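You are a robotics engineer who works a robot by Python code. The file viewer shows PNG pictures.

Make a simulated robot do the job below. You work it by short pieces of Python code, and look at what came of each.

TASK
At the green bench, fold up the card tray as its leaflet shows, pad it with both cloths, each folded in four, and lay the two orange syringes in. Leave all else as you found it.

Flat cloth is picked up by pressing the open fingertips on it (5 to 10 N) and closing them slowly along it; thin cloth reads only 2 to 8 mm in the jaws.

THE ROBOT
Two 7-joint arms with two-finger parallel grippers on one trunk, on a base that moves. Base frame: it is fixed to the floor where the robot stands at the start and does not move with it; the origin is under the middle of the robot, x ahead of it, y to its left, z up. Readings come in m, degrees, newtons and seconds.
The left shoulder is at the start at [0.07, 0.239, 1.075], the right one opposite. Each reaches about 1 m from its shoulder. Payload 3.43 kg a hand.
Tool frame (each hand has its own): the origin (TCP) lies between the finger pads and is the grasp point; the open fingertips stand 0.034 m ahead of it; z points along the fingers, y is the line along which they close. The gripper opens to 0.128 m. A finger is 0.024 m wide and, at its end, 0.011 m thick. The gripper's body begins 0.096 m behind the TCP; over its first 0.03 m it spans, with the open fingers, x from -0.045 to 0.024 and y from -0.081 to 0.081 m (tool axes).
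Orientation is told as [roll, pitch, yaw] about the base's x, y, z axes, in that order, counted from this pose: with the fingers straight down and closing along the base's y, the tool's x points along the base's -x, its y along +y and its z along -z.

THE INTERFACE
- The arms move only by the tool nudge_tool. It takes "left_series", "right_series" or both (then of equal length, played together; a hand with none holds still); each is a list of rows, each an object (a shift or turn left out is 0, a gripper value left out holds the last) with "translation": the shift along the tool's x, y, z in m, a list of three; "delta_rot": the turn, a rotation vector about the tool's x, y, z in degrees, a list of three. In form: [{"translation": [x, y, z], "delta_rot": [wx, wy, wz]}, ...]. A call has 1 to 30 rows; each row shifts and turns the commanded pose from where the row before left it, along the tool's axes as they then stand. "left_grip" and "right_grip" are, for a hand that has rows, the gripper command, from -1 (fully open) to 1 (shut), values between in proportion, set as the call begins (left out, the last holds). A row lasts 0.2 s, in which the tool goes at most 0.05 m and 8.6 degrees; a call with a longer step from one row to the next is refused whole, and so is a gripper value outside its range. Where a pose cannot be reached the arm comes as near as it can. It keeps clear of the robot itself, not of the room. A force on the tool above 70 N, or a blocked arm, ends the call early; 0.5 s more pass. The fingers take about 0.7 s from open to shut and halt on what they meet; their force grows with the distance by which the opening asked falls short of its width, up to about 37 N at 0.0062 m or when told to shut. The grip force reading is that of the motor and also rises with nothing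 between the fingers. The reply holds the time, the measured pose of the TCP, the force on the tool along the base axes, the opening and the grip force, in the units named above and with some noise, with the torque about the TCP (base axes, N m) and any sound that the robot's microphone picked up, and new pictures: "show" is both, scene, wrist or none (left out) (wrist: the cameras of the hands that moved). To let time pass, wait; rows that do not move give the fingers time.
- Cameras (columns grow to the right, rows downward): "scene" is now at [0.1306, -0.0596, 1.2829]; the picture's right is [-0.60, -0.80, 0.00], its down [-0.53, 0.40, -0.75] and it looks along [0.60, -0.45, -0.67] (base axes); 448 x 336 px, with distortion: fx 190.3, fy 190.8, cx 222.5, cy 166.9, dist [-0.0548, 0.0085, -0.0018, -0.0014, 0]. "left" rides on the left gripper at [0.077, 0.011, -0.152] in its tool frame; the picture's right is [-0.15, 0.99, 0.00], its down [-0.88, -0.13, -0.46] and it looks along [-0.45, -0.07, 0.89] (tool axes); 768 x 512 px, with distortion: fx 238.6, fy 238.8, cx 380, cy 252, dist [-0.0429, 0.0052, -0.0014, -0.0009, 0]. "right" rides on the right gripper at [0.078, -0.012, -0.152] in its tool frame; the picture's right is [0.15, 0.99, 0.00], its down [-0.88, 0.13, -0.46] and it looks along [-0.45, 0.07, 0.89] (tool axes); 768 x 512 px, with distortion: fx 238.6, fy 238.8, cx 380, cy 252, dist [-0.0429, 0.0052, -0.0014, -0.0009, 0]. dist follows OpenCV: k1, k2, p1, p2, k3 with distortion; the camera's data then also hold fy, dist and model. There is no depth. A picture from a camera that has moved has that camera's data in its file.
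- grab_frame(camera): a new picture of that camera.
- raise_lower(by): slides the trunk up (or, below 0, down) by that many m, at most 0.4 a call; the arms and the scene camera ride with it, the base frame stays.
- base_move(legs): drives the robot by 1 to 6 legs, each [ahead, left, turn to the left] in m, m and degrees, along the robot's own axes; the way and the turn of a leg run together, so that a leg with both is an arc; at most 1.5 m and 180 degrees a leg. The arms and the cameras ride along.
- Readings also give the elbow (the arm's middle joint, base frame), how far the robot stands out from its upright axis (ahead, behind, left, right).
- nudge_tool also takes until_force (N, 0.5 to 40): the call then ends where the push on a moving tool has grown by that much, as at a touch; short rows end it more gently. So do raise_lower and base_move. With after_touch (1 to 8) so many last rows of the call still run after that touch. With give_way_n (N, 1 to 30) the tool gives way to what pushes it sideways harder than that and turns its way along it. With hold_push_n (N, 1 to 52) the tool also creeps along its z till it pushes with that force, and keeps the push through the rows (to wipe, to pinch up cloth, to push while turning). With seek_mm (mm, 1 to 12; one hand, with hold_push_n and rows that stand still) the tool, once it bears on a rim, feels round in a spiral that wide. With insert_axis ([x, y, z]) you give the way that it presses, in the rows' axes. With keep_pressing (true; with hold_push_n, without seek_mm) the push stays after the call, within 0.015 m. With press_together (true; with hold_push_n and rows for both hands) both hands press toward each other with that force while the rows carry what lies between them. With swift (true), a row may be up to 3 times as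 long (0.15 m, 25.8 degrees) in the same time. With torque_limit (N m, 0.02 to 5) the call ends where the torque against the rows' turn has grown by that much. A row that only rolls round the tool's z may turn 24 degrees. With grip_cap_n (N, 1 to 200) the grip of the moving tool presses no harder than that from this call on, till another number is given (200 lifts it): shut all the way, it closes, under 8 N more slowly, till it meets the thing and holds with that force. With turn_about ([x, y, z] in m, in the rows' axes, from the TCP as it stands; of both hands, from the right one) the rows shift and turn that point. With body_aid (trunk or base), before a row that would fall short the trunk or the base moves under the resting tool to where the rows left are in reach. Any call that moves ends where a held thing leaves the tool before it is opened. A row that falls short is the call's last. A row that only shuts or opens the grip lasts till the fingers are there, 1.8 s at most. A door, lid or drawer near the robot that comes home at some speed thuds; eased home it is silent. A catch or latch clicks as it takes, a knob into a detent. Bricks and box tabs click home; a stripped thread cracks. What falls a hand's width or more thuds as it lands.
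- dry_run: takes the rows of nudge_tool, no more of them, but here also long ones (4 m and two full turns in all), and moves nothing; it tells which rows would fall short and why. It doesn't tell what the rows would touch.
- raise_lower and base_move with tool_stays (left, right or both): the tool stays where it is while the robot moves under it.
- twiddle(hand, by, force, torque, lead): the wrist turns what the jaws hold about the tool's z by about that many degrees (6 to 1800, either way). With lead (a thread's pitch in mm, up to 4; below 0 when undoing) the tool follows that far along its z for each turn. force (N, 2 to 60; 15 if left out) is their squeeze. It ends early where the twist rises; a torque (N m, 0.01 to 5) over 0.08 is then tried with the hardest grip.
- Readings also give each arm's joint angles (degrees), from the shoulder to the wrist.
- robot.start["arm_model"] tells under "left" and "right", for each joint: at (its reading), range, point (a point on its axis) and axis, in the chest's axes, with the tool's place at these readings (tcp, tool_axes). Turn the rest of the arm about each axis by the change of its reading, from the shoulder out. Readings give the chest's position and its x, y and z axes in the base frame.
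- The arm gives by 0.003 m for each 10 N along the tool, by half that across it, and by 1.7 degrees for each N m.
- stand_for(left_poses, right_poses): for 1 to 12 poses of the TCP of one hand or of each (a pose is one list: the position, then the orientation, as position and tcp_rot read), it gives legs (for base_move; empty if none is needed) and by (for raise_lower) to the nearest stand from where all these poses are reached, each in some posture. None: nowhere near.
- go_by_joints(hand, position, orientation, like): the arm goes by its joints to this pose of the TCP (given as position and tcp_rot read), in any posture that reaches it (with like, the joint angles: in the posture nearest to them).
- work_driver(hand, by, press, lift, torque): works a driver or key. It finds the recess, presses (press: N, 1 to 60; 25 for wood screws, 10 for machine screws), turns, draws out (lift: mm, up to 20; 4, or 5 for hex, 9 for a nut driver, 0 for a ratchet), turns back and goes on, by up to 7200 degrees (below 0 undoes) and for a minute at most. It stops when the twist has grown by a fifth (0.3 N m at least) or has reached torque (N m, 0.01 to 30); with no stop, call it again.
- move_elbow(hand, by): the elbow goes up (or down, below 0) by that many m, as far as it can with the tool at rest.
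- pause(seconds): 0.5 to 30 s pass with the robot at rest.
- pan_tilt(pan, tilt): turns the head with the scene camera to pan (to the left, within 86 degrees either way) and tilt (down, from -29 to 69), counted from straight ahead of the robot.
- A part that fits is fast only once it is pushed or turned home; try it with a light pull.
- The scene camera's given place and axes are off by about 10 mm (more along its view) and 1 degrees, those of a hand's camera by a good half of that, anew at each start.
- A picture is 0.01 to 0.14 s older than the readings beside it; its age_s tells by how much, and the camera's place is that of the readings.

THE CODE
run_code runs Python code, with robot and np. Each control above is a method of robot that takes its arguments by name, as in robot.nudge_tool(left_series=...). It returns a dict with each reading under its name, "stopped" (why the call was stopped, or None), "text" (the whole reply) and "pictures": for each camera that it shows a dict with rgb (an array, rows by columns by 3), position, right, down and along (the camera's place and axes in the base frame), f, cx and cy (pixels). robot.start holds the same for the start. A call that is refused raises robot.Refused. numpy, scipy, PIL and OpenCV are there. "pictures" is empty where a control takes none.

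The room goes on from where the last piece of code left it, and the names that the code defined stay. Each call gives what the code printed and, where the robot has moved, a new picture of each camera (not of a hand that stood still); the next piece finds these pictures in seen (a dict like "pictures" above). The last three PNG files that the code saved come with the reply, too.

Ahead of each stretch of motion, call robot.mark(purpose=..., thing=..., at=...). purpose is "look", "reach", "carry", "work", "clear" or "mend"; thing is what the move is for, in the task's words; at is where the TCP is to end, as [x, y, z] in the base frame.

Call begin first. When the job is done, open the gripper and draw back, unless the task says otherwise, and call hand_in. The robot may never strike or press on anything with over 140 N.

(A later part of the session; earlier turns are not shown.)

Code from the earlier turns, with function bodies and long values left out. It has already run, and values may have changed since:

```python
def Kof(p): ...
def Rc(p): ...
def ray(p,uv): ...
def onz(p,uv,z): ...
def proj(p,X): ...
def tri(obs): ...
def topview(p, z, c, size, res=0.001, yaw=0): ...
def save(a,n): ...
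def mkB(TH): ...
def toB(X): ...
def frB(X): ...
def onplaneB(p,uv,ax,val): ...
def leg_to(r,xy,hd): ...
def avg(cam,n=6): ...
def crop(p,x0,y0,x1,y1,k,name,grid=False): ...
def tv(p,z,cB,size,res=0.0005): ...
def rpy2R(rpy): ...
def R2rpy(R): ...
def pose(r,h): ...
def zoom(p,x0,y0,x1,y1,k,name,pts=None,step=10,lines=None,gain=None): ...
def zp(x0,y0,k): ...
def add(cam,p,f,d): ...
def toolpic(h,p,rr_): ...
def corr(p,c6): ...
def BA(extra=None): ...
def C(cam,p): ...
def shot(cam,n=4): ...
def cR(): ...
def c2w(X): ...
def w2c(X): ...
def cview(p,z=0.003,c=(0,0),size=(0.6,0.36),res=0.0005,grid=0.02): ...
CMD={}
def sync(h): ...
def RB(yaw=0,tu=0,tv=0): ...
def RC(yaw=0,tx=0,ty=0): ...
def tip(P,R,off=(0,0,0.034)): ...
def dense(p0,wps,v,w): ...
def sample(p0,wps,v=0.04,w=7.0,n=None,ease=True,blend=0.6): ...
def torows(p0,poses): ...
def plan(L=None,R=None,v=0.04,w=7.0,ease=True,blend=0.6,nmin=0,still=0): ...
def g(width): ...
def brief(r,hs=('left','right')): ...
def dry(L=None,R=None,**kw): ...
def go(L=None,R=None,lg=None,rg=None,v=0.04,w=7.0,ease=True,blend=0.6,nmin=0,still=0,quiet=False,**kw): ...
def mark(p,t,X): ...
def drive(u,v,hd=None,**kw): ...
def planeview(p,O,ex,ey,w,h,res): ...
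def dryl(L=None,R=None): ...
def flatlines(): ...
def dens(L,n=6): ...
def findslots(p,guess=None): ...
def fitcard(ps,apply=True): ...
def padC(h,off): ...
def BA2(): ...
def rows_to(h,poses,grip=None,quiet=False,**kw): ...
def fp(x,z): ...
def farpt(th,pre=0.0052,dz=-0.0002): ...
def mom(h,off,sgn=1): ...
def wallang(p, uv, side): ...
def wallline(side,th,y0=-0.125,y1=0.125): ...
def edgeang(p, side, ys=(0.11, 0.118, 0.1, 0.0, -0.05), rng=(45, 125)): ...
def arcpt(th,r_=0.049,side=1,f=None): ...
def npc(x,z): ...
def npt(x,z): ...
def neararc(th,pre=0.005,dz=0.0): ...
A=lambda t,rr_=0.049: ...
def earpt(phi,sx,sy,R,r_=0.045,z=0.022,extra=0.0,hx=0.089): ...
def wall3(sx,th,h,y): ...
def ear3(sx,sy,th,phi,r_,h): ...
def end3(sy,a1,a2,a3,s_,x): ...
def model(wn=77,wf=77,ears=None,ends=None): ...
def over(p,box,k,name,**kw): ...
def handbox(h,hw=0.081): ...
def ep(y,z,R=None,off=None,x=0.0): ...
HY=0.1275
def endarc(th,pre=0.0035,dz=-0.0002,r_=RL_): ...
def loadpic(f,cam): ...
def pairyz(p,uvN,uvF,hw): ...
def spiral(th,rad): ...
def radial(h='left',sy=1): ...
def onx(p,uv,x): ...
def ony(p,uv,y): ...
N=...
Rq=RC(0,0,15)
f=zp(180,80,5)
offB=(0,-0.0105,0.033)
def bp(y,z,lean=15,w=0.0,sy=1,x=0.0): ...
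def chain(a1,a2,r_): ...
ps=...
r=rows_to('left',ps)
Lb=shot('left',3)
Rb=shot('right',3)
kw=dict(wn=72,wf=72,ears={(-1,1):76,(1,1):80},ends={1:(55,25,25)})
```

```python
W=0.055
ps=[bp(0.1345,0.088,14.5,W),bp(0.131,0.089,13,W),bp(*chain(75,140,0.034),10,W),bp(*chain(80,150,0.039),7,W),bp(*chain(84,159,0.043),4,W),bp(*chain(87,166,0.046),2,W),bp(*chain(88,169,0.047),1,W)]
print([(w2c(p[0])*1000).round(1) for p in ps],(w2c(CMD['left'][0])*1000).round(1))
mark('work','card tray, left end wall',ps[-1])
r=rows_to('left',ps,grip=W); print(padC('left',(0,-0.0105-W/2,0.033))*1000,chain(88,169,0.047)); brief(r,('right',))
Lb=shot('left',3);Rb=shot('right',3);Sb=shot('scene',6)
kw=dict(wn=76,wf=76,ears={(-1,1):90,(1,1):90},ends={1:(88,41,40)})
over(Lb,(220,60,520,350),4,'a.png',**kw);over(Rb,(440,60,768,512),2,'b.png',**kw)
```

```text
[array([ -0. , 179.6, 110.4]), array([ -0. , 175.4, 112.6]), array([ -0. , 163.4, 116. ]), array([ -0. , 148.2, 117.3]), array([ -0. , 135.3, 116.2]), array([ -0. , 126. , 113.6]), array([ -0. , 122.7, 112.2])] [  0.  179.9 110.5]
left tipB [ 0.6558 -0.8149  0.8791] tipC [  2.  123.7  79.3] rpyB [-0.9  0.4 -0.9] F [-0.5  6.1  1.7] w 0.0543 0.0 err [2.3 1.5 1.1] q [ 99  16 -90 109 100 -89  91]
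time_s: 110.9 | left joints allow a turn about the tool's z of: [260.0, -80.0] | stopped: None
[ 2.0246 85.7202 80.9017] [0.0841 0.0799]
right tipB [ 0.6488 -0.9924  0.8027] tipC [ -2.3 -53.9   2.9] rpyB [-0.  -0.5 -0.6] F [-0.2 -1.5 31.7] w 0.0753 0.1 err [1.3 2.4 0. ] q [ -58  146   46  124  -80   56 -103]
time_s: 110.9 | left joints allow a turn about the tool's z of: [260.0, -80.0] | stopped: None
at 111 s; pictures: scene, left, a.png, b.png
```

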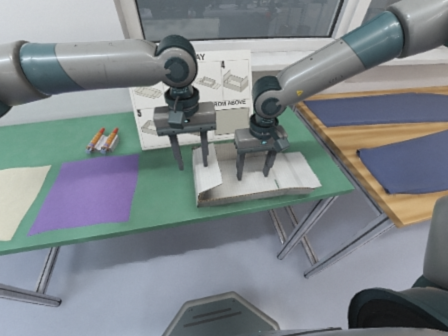

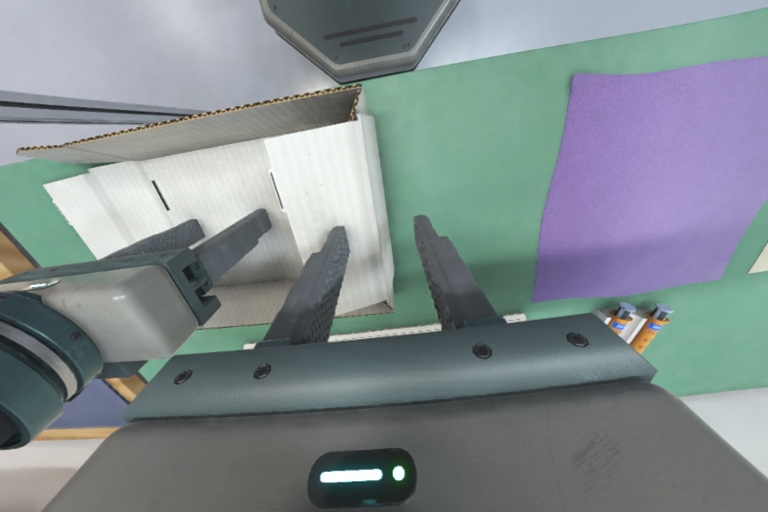

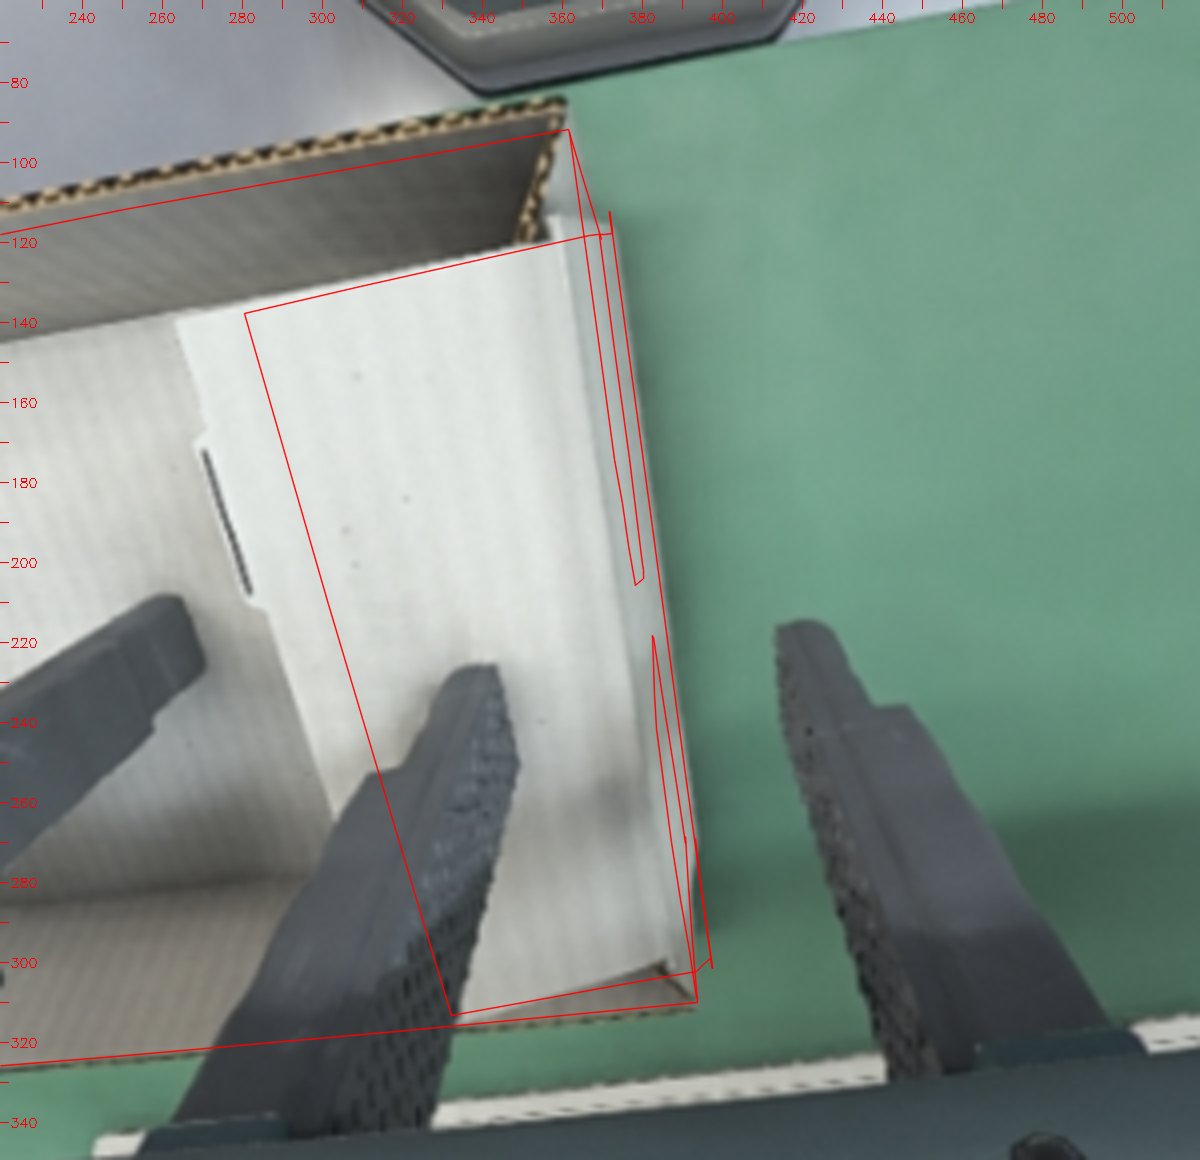

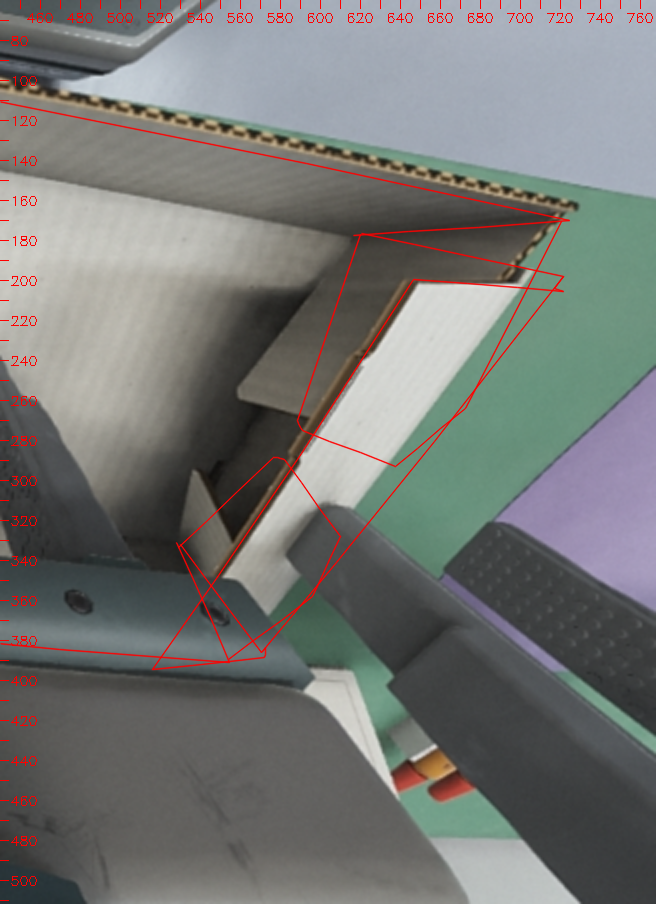

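```python
fL=zp(220,60,4);fR=zp(440,60,2)
print('top corner',w2c(tri([(Lb,fL(556,216)),(Rb,fR(528,272))])[0])*1000,'free corner',w2c(tri([(Lb,fL(175,323)),(Rb,fR(414,283))])[0])*1000)
print(edgeang(Lb,-1,ys=(0.0,0.05,0.1)),edgeang(Rb,-1,ys=(0.0,0.05,0.1)))
def earfit(p,uv,sx,sy,th,pt=(0.079,0.005)):
    ph=np.arange(40,170,0.5); e=[np.linalg.norm(proj(p,c2w(ear3(sx,sy,th,q,*pt)))[0]-uv) for q in ph]; return ph[np.argmin(e)],round(min(e),1)
print([earfit(Rb,fR(238,392),-1,1,t) for t in(70,73,76)],[earfit(Rb,fR(195,470),1,1,t) for t in(70,73,76)])
zoom(Rb,520,140,740,360,5,'a.png',gain=(20,220))
```

```text
top corner [-84.9481 120.1716  64.7293] free corner [-77.9283  57.4391  90.2454]
[72.0, 72.0, 72.0] [72.5, 72.5, 72.5]
[(np.float64(119.5), np.float64(0.3)), (np.float64(117.5), np.float64(2.2)), (np.float64(115.5), np.float64(3.8))] [(np.float64(118.0), np.float64(2.7)), (np.float64(117.5), np.float64(1.1)), (np.float64(117.0), np.float64(4.8))]
at 111 s; pictures: a.png
```

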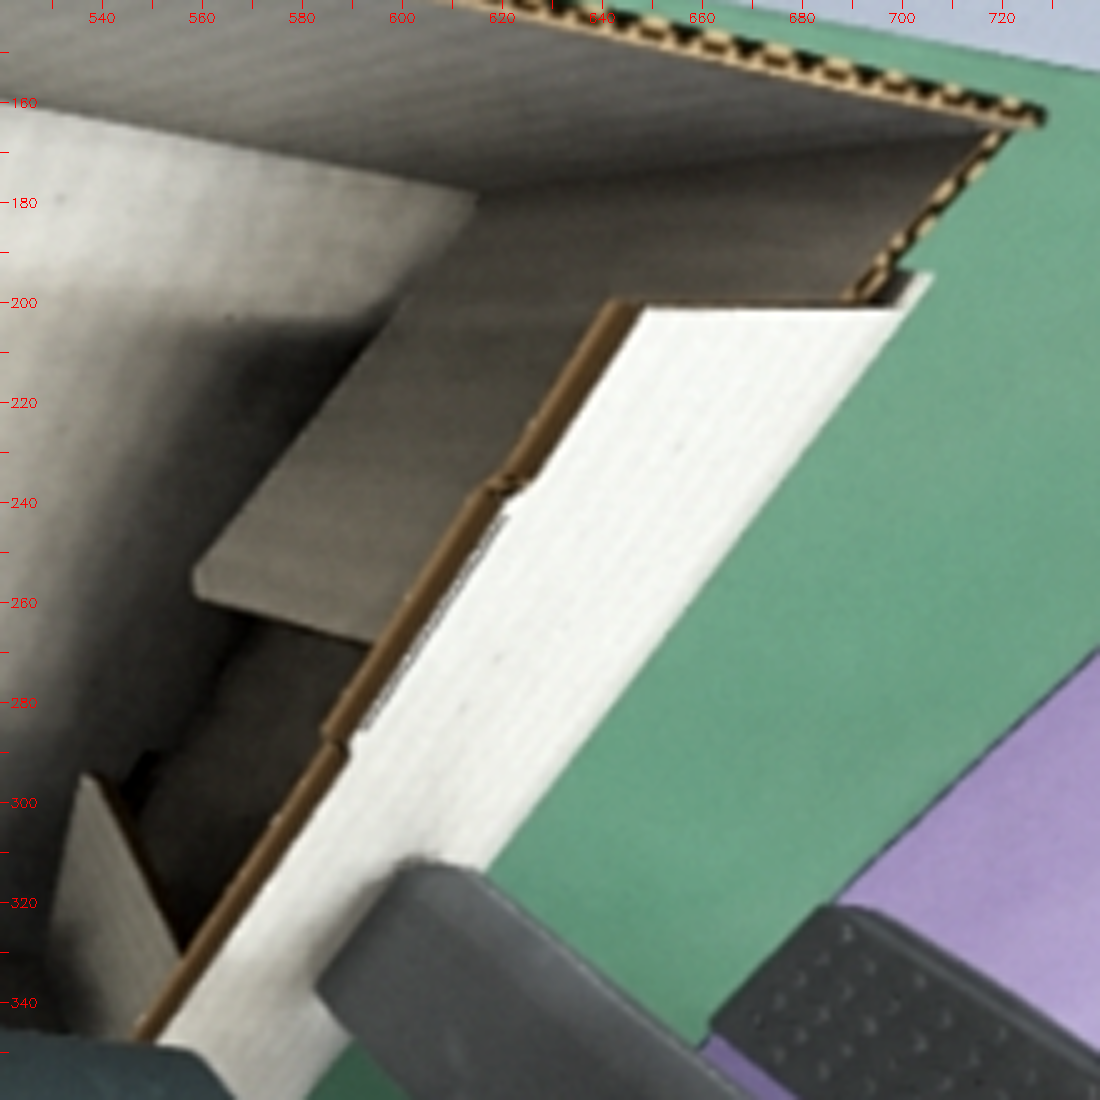

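```python
offB=(0,-0.0105-W/2,0.033)
ps=[bp(*chain(94,156,0.036),1.5,W),bp(*chain(91,147,0.036),2,W),bp(*chain(89,138,0.036),2,W),bp(*chain(88,132,0.036),2,W),bp(*chain(88,130,0.036),2,W)]
mark('mend','card tray, left end wall',ps[-1])
r=rows_to('left',ps); print(padC('left',offB)*1000,chain(88,130,0.036))
Lb=shot('left',3);Rb=shot('right',3)
kw=dict(wn=72,wf=72,ears={(-1,1):92,(1,1):92},ends={1:(88,21,21)})
over(Lb,(220,60,520,350),4,'a.png',**kw);over(Rb,(500,130,768,420),4,'b.png',**kw)
```

```text
left tipB [ 0.6559 -0.7916  0.8949] tipC [  1.8 147.   95.1] rpyB [-1.9  0.6 -1. ] F [0.  1.  0.5] w 0.0546 0.0 err [ 2.1  0.7 -0.4] q [100  20 -88 111 101 -89  90]
time_s: 112.4 | left joints allow a turn about the tool's z of: [260.0, -120.0] | stopped: None
[  1.7237 109.0618  97.3798] [0.1082 0.0978]
at 112 s; pictures: scene, left, a.png, b.png
```

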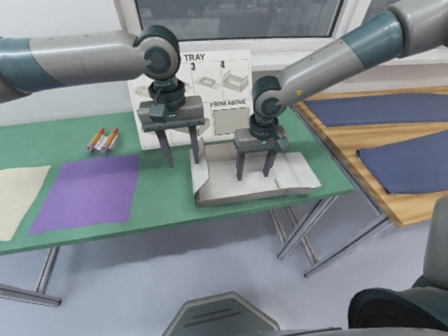

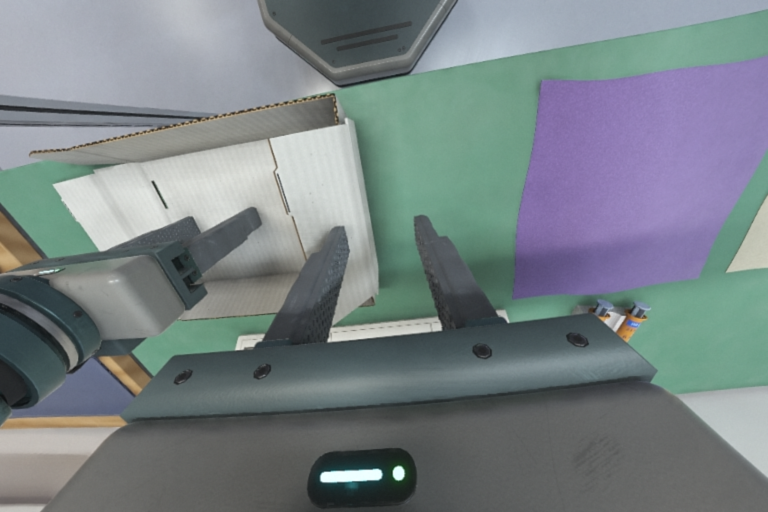

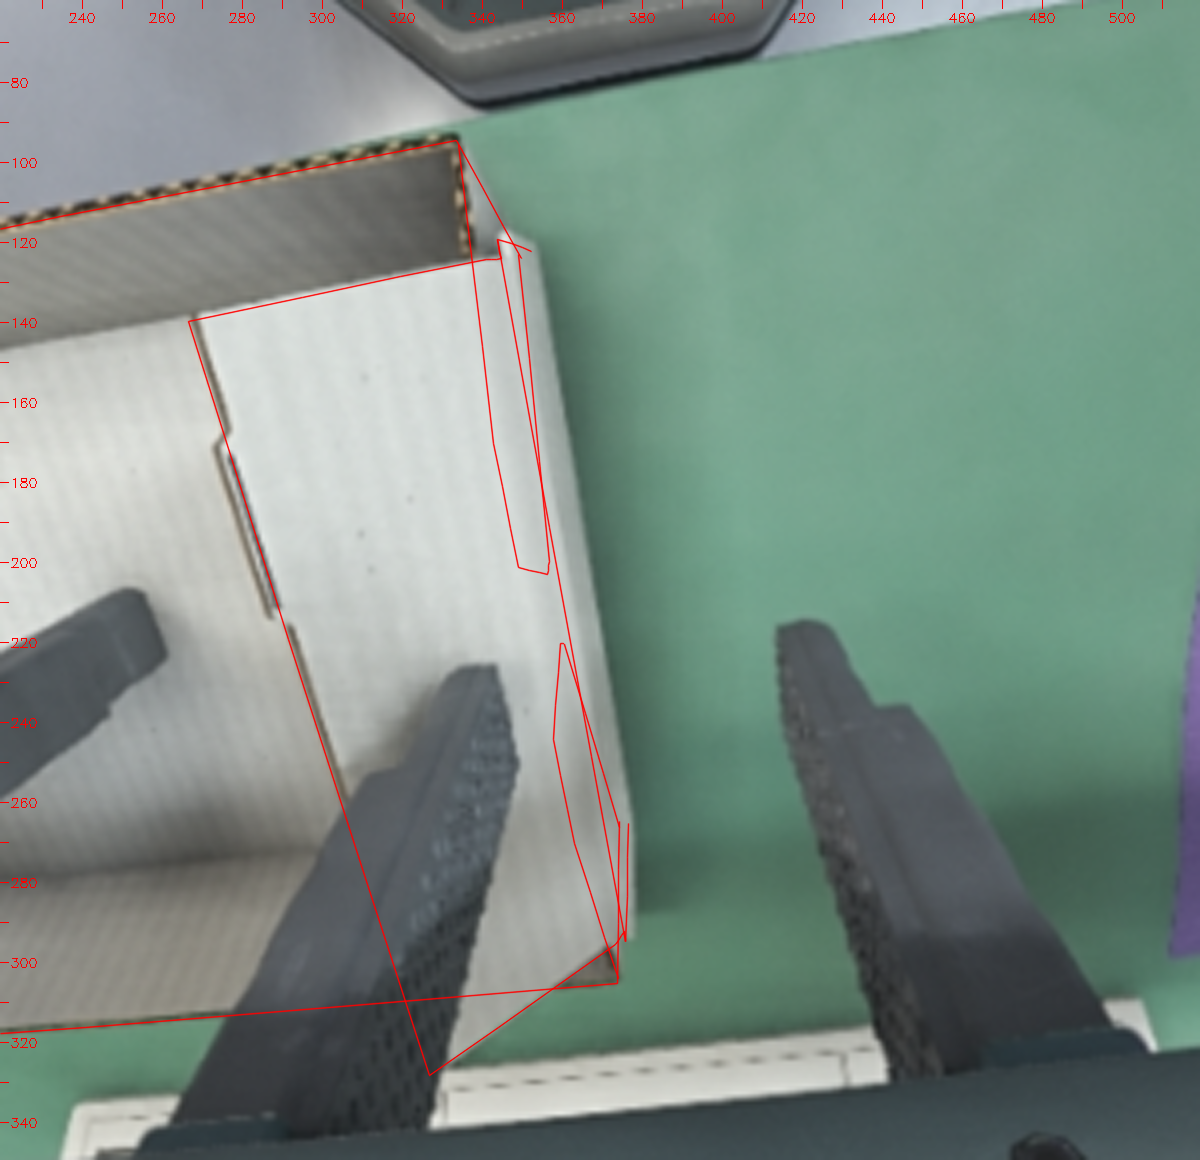

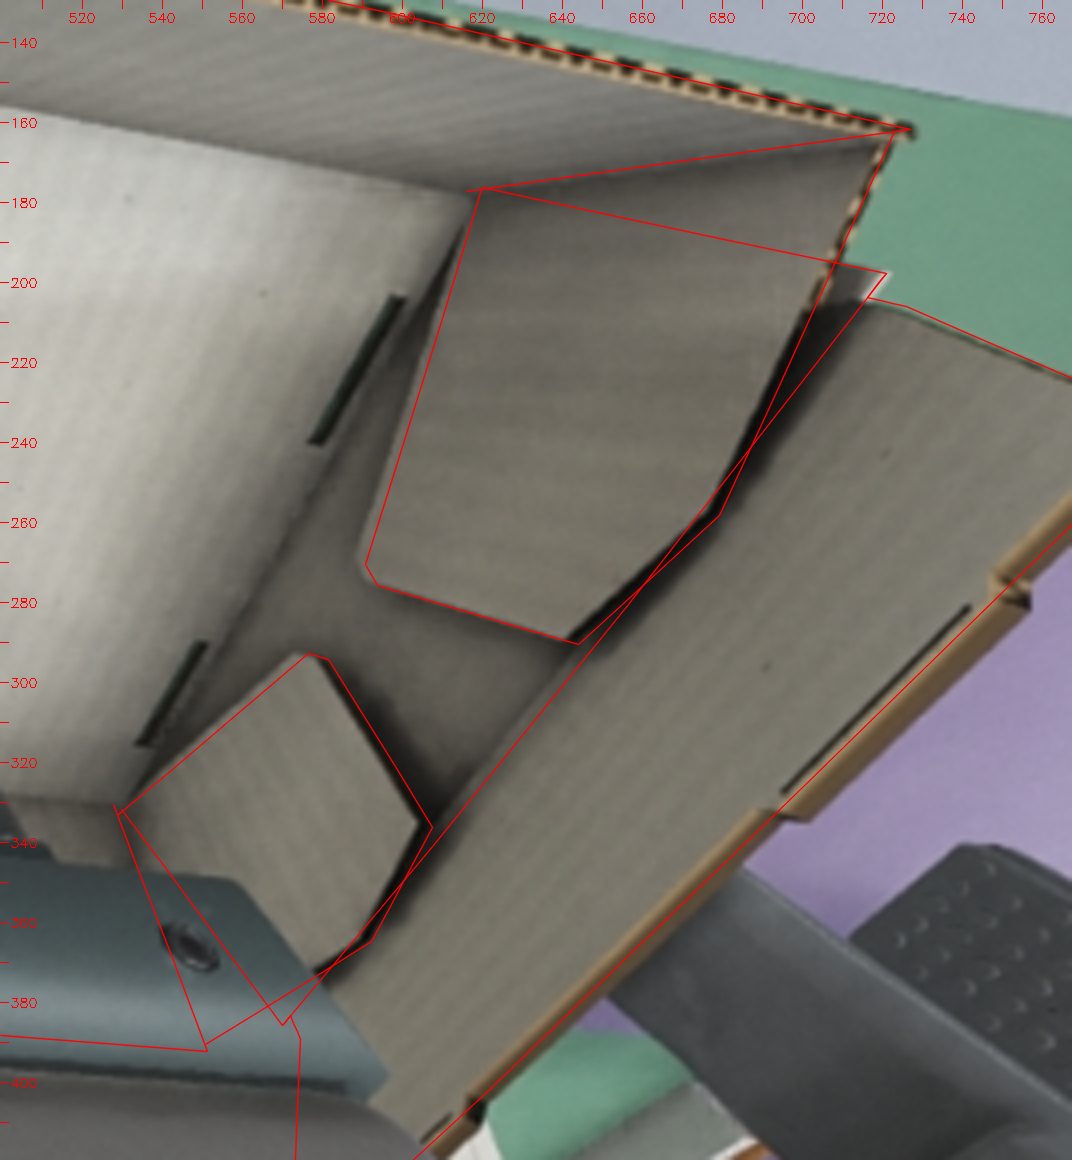

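```python
def ch2(a1,be,r_,o=0.0022):
    P=end3(1,a1,be/2,be/2,0.0705+r_,0); b=np.radians(a1+be); return np.array([P[1]+o*np.sin(b),P[2]-o*np.cos(b)])
print(ch2(88,42,0.0317))
ps=[bp(*ch2(87,be,0.0317,0.0022-0.0015*(be-42)/50),2-2*(be-42)/50,W) for be in(48,58,69,80,89,94)]
mark('work','card tray, left inner wall',ps[-1])
r=rows_to('left',ps); print(padC('left',offB)*1000,ch2(87,94,0.0317))
Lb=shot('left',3);Rb=shot('right',3)
print(edgeang(Rb,-1,ys=(0.0,0.05,0.1)))
kw=dict(wn=80,wf=80,ears={(-1,1):95,(1,1):95},ends={1:(87,46,46)})
over(Lb,(220,60,520,350),4,'a.png',**kw);over(Rb,(500,130,768,420),4,'b.png',**kw)
```

```text
[0.1091 0.0973]
left tipB [ 0.6559 -0.8067  0.873 ] tipC [  2.  131.9  73.2] rpyB [-0.8  0.4 -1.2] F [ 0.6 -0.4  8.9] w 0.0552 0.8 err [ 2.2 -0.7  3.8] q [ 99  18 -90 110  99 -89  91]
time_s: 114.0 | left joints allow a turn about the tool's z of: [260.0, -80.0] | stopped: None
[ 1.7757 93.8828 74.7346] [0.095  0.0719]
[80.0, 80.0, 80.0]
at 114 s; pictures: scene, left, a.png, b.png
```

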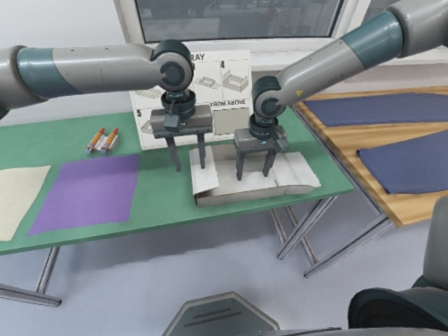

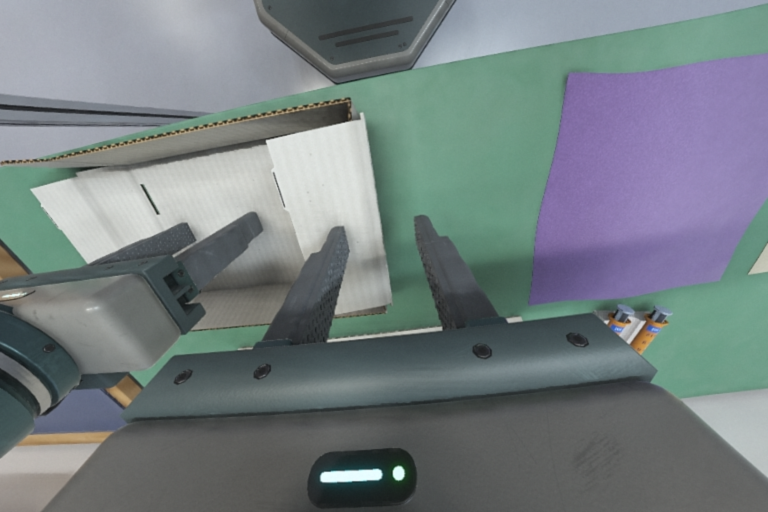

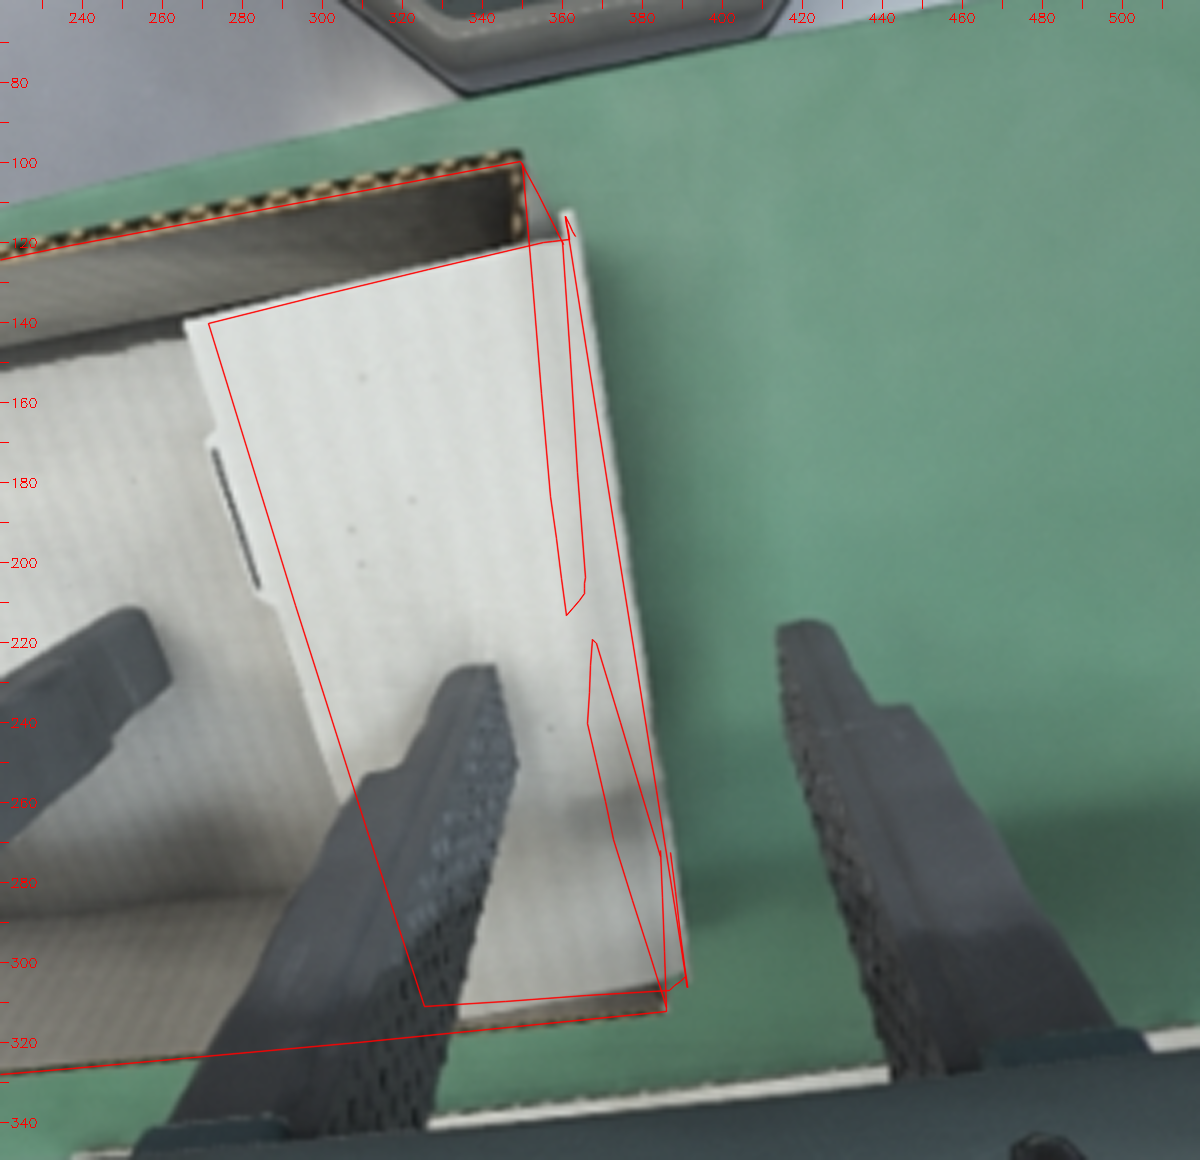

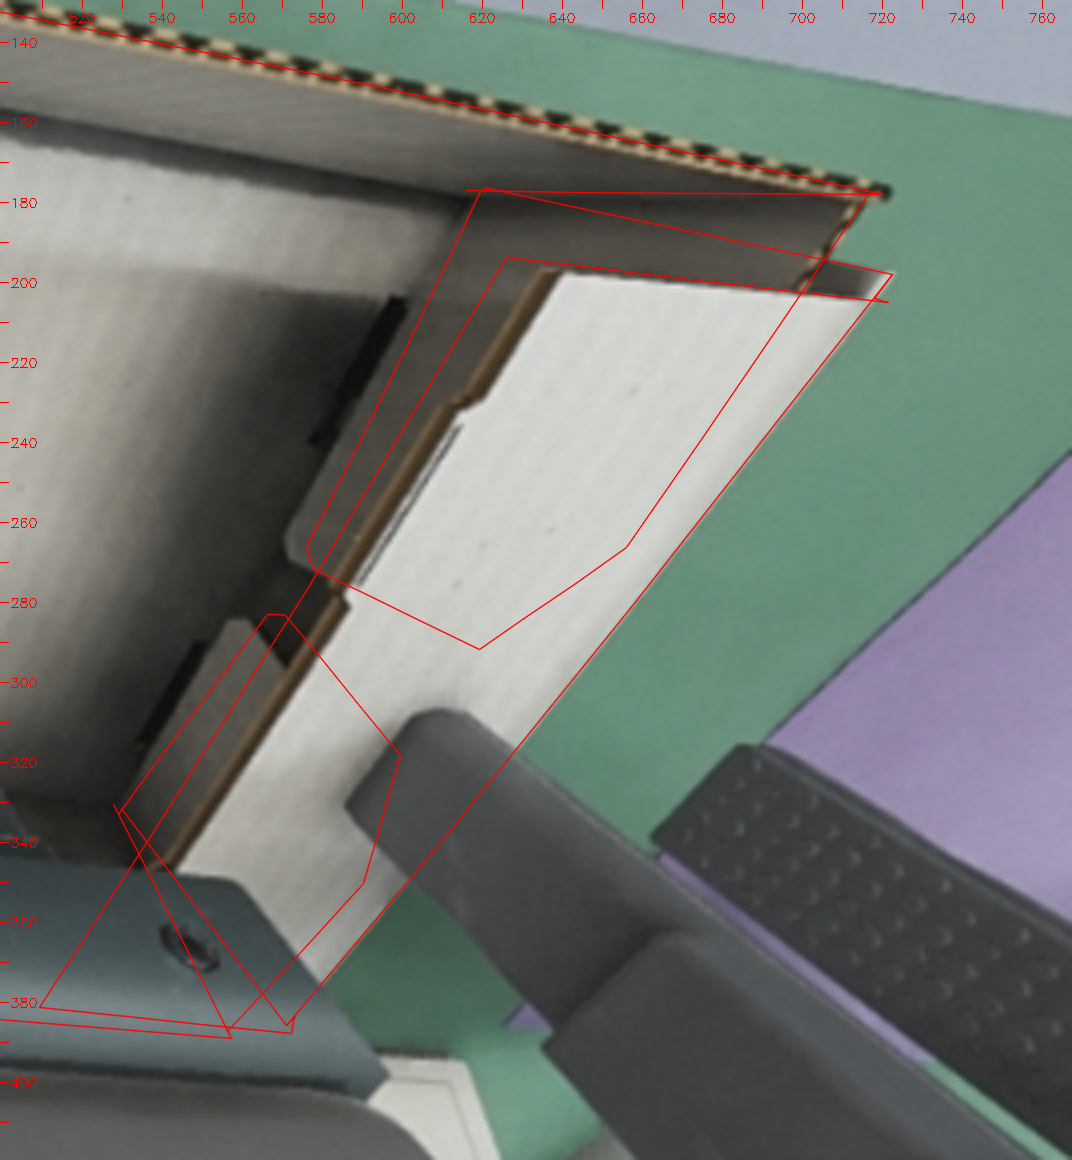

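```python
def cp(yc,z,lean=0,sy=1): return tip(c2w([0,sy*yc,z]),RC(0,0,sy*lean))
mark('work','card tray, left inner wall',cp(0.118,0.02))
r=rows_to('left',[cp(0.1255,0.067),cp(0.1245,0.062),cp(0.1245,0.058)],grip=0.041)
ok=np.linalg.norm(r['left_ft_force'])<22
if ok: r=rows_to('left',[cp(0.1195,0.053),cp(0.1185,0.047),cp(0.1185,0.042)],grip=0.028)
Lb=shot('left',3);Rb=shot('right',3)
print(edgeang(Rb,-1,ys=(0.0,0.05,0.1)))
kw=dict(wn=86,wf=86,ears={(-1,1):92,(1,1):92},ends={1:(88,72,72)})
over(Lb,(220,60,520,350),4,'a.png',**kw);over(Rb,(500,130,768,420),4,'b.png',**kw)
```

```text
left tipB [ 0.6557 -0.8143  0.8603] tipC [  1.9 124.3  60.5] rpyB [-0.2  0.1 -1.1] F [ 1.4 -0.9  6.7] w 0.0411 0.6 err [ 2.  -0.1  2.5] q [ 98  16 -91 109  97 -88  92]
time_s: 115.2 | left joints allow a turn about the tool's z of: [260.0, -80.0] | stopped: None
left tipB [ 0.6554 -0.8215  0.8442] tipC [  1.7 117.1  44.4] rpyB [-0.5  0.3 -1.2] F [ 1.4 -1.8  6.4] w 0.0285 1.9 err [ 1.8 -1.2  2.4] q [ 96  15 -92 109  96 -88  92]
time_s: 116.6 | left joints allow a turn about the tool's z of: [260.0, -80.0] | stopped: None
[86.0, 86.0, 86.0]
at 117 s; pictures: scene, left, a.png, b.png
```

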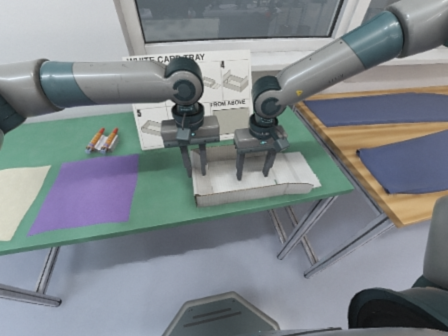

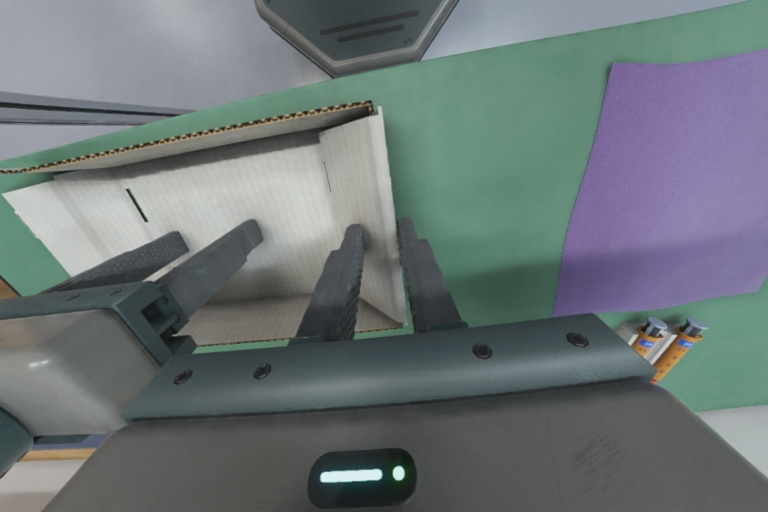

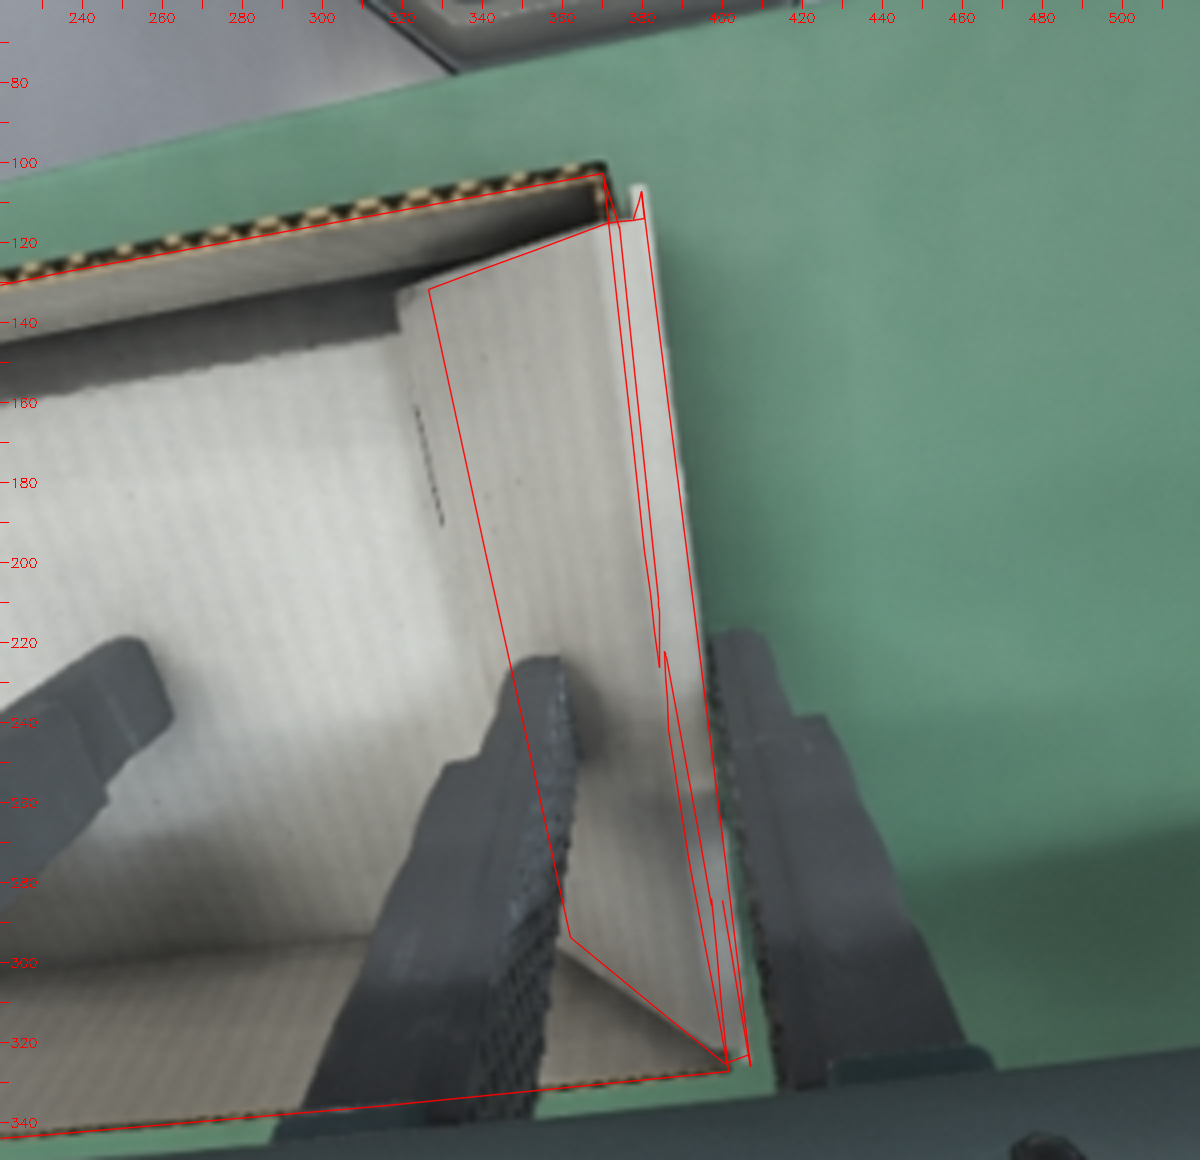

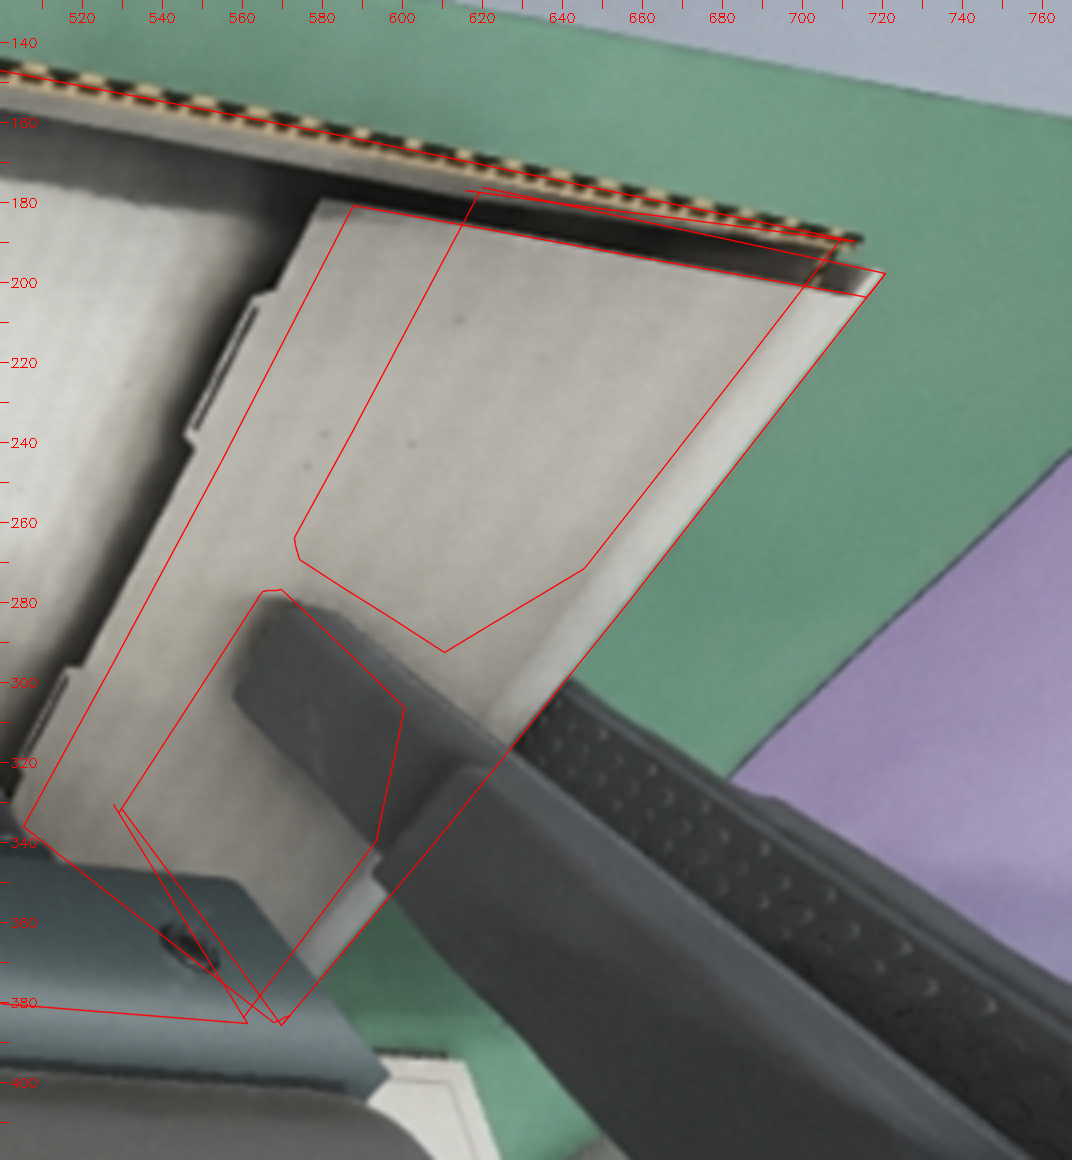

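```python
r=rows_to('left',[cp(0.1185,0.036),cp(0.1187,0.028),cp(0.1195,0.021),cp(0.121,0.018)])
r=rows_to('left',[cp(0.123,0.018),cp(0.1240,0.018),cp(0.1243,0.018),cp(0.1243,0.018),cp(0.1243,0.018)],grip=0.0,grip_cap_n=14)
Lb=shot('left',3);Rb=shot('right',3)
print(edgeang(Rb,-1,ys=(0.0,0.05,0.1)))
kw=dict(wn=88,wf=88,ends={1:(90,90,90)})
over(Lb,(220,60,520,350),4,'a.png',**kw);zoom(Rb,500,130,768,420,4,'b.png')
```

```text
left tipB [ 0.655  -0.8193  0.8204] tipC [  1.3 119.3  20.6] rpyB [-0.4  0.3 -1.2] F [ 1.1 -3.6  5.5] w 0.0288 2.0 err [ 1.4 -1.5  2.6] q [ 94  16 -93 109  93 -86  92]
time_s: 117.8 | left joints allow a turn about the tool's z of: [260.0, -80.0] | stopped: None
left tipB [ 0.655  -0.8209  0.82  ] tipC [  1.2 117.6  20.2] rpyB [-1.4  0.3 -1.2] F [  0.6 -14.4   3.4] w 0.0237 11.2 err [ 1.3 -5.8  2.2] q [ 94  16 -93 110  93 -85  92]
time_s: 119.9 | left joints allow a turn about the tool's z of: [260.0, -80.0] | stopped: None
[86.0, 86.0, 86.0]
at 120 s; pictures: scene, left, a.png, b.png
```

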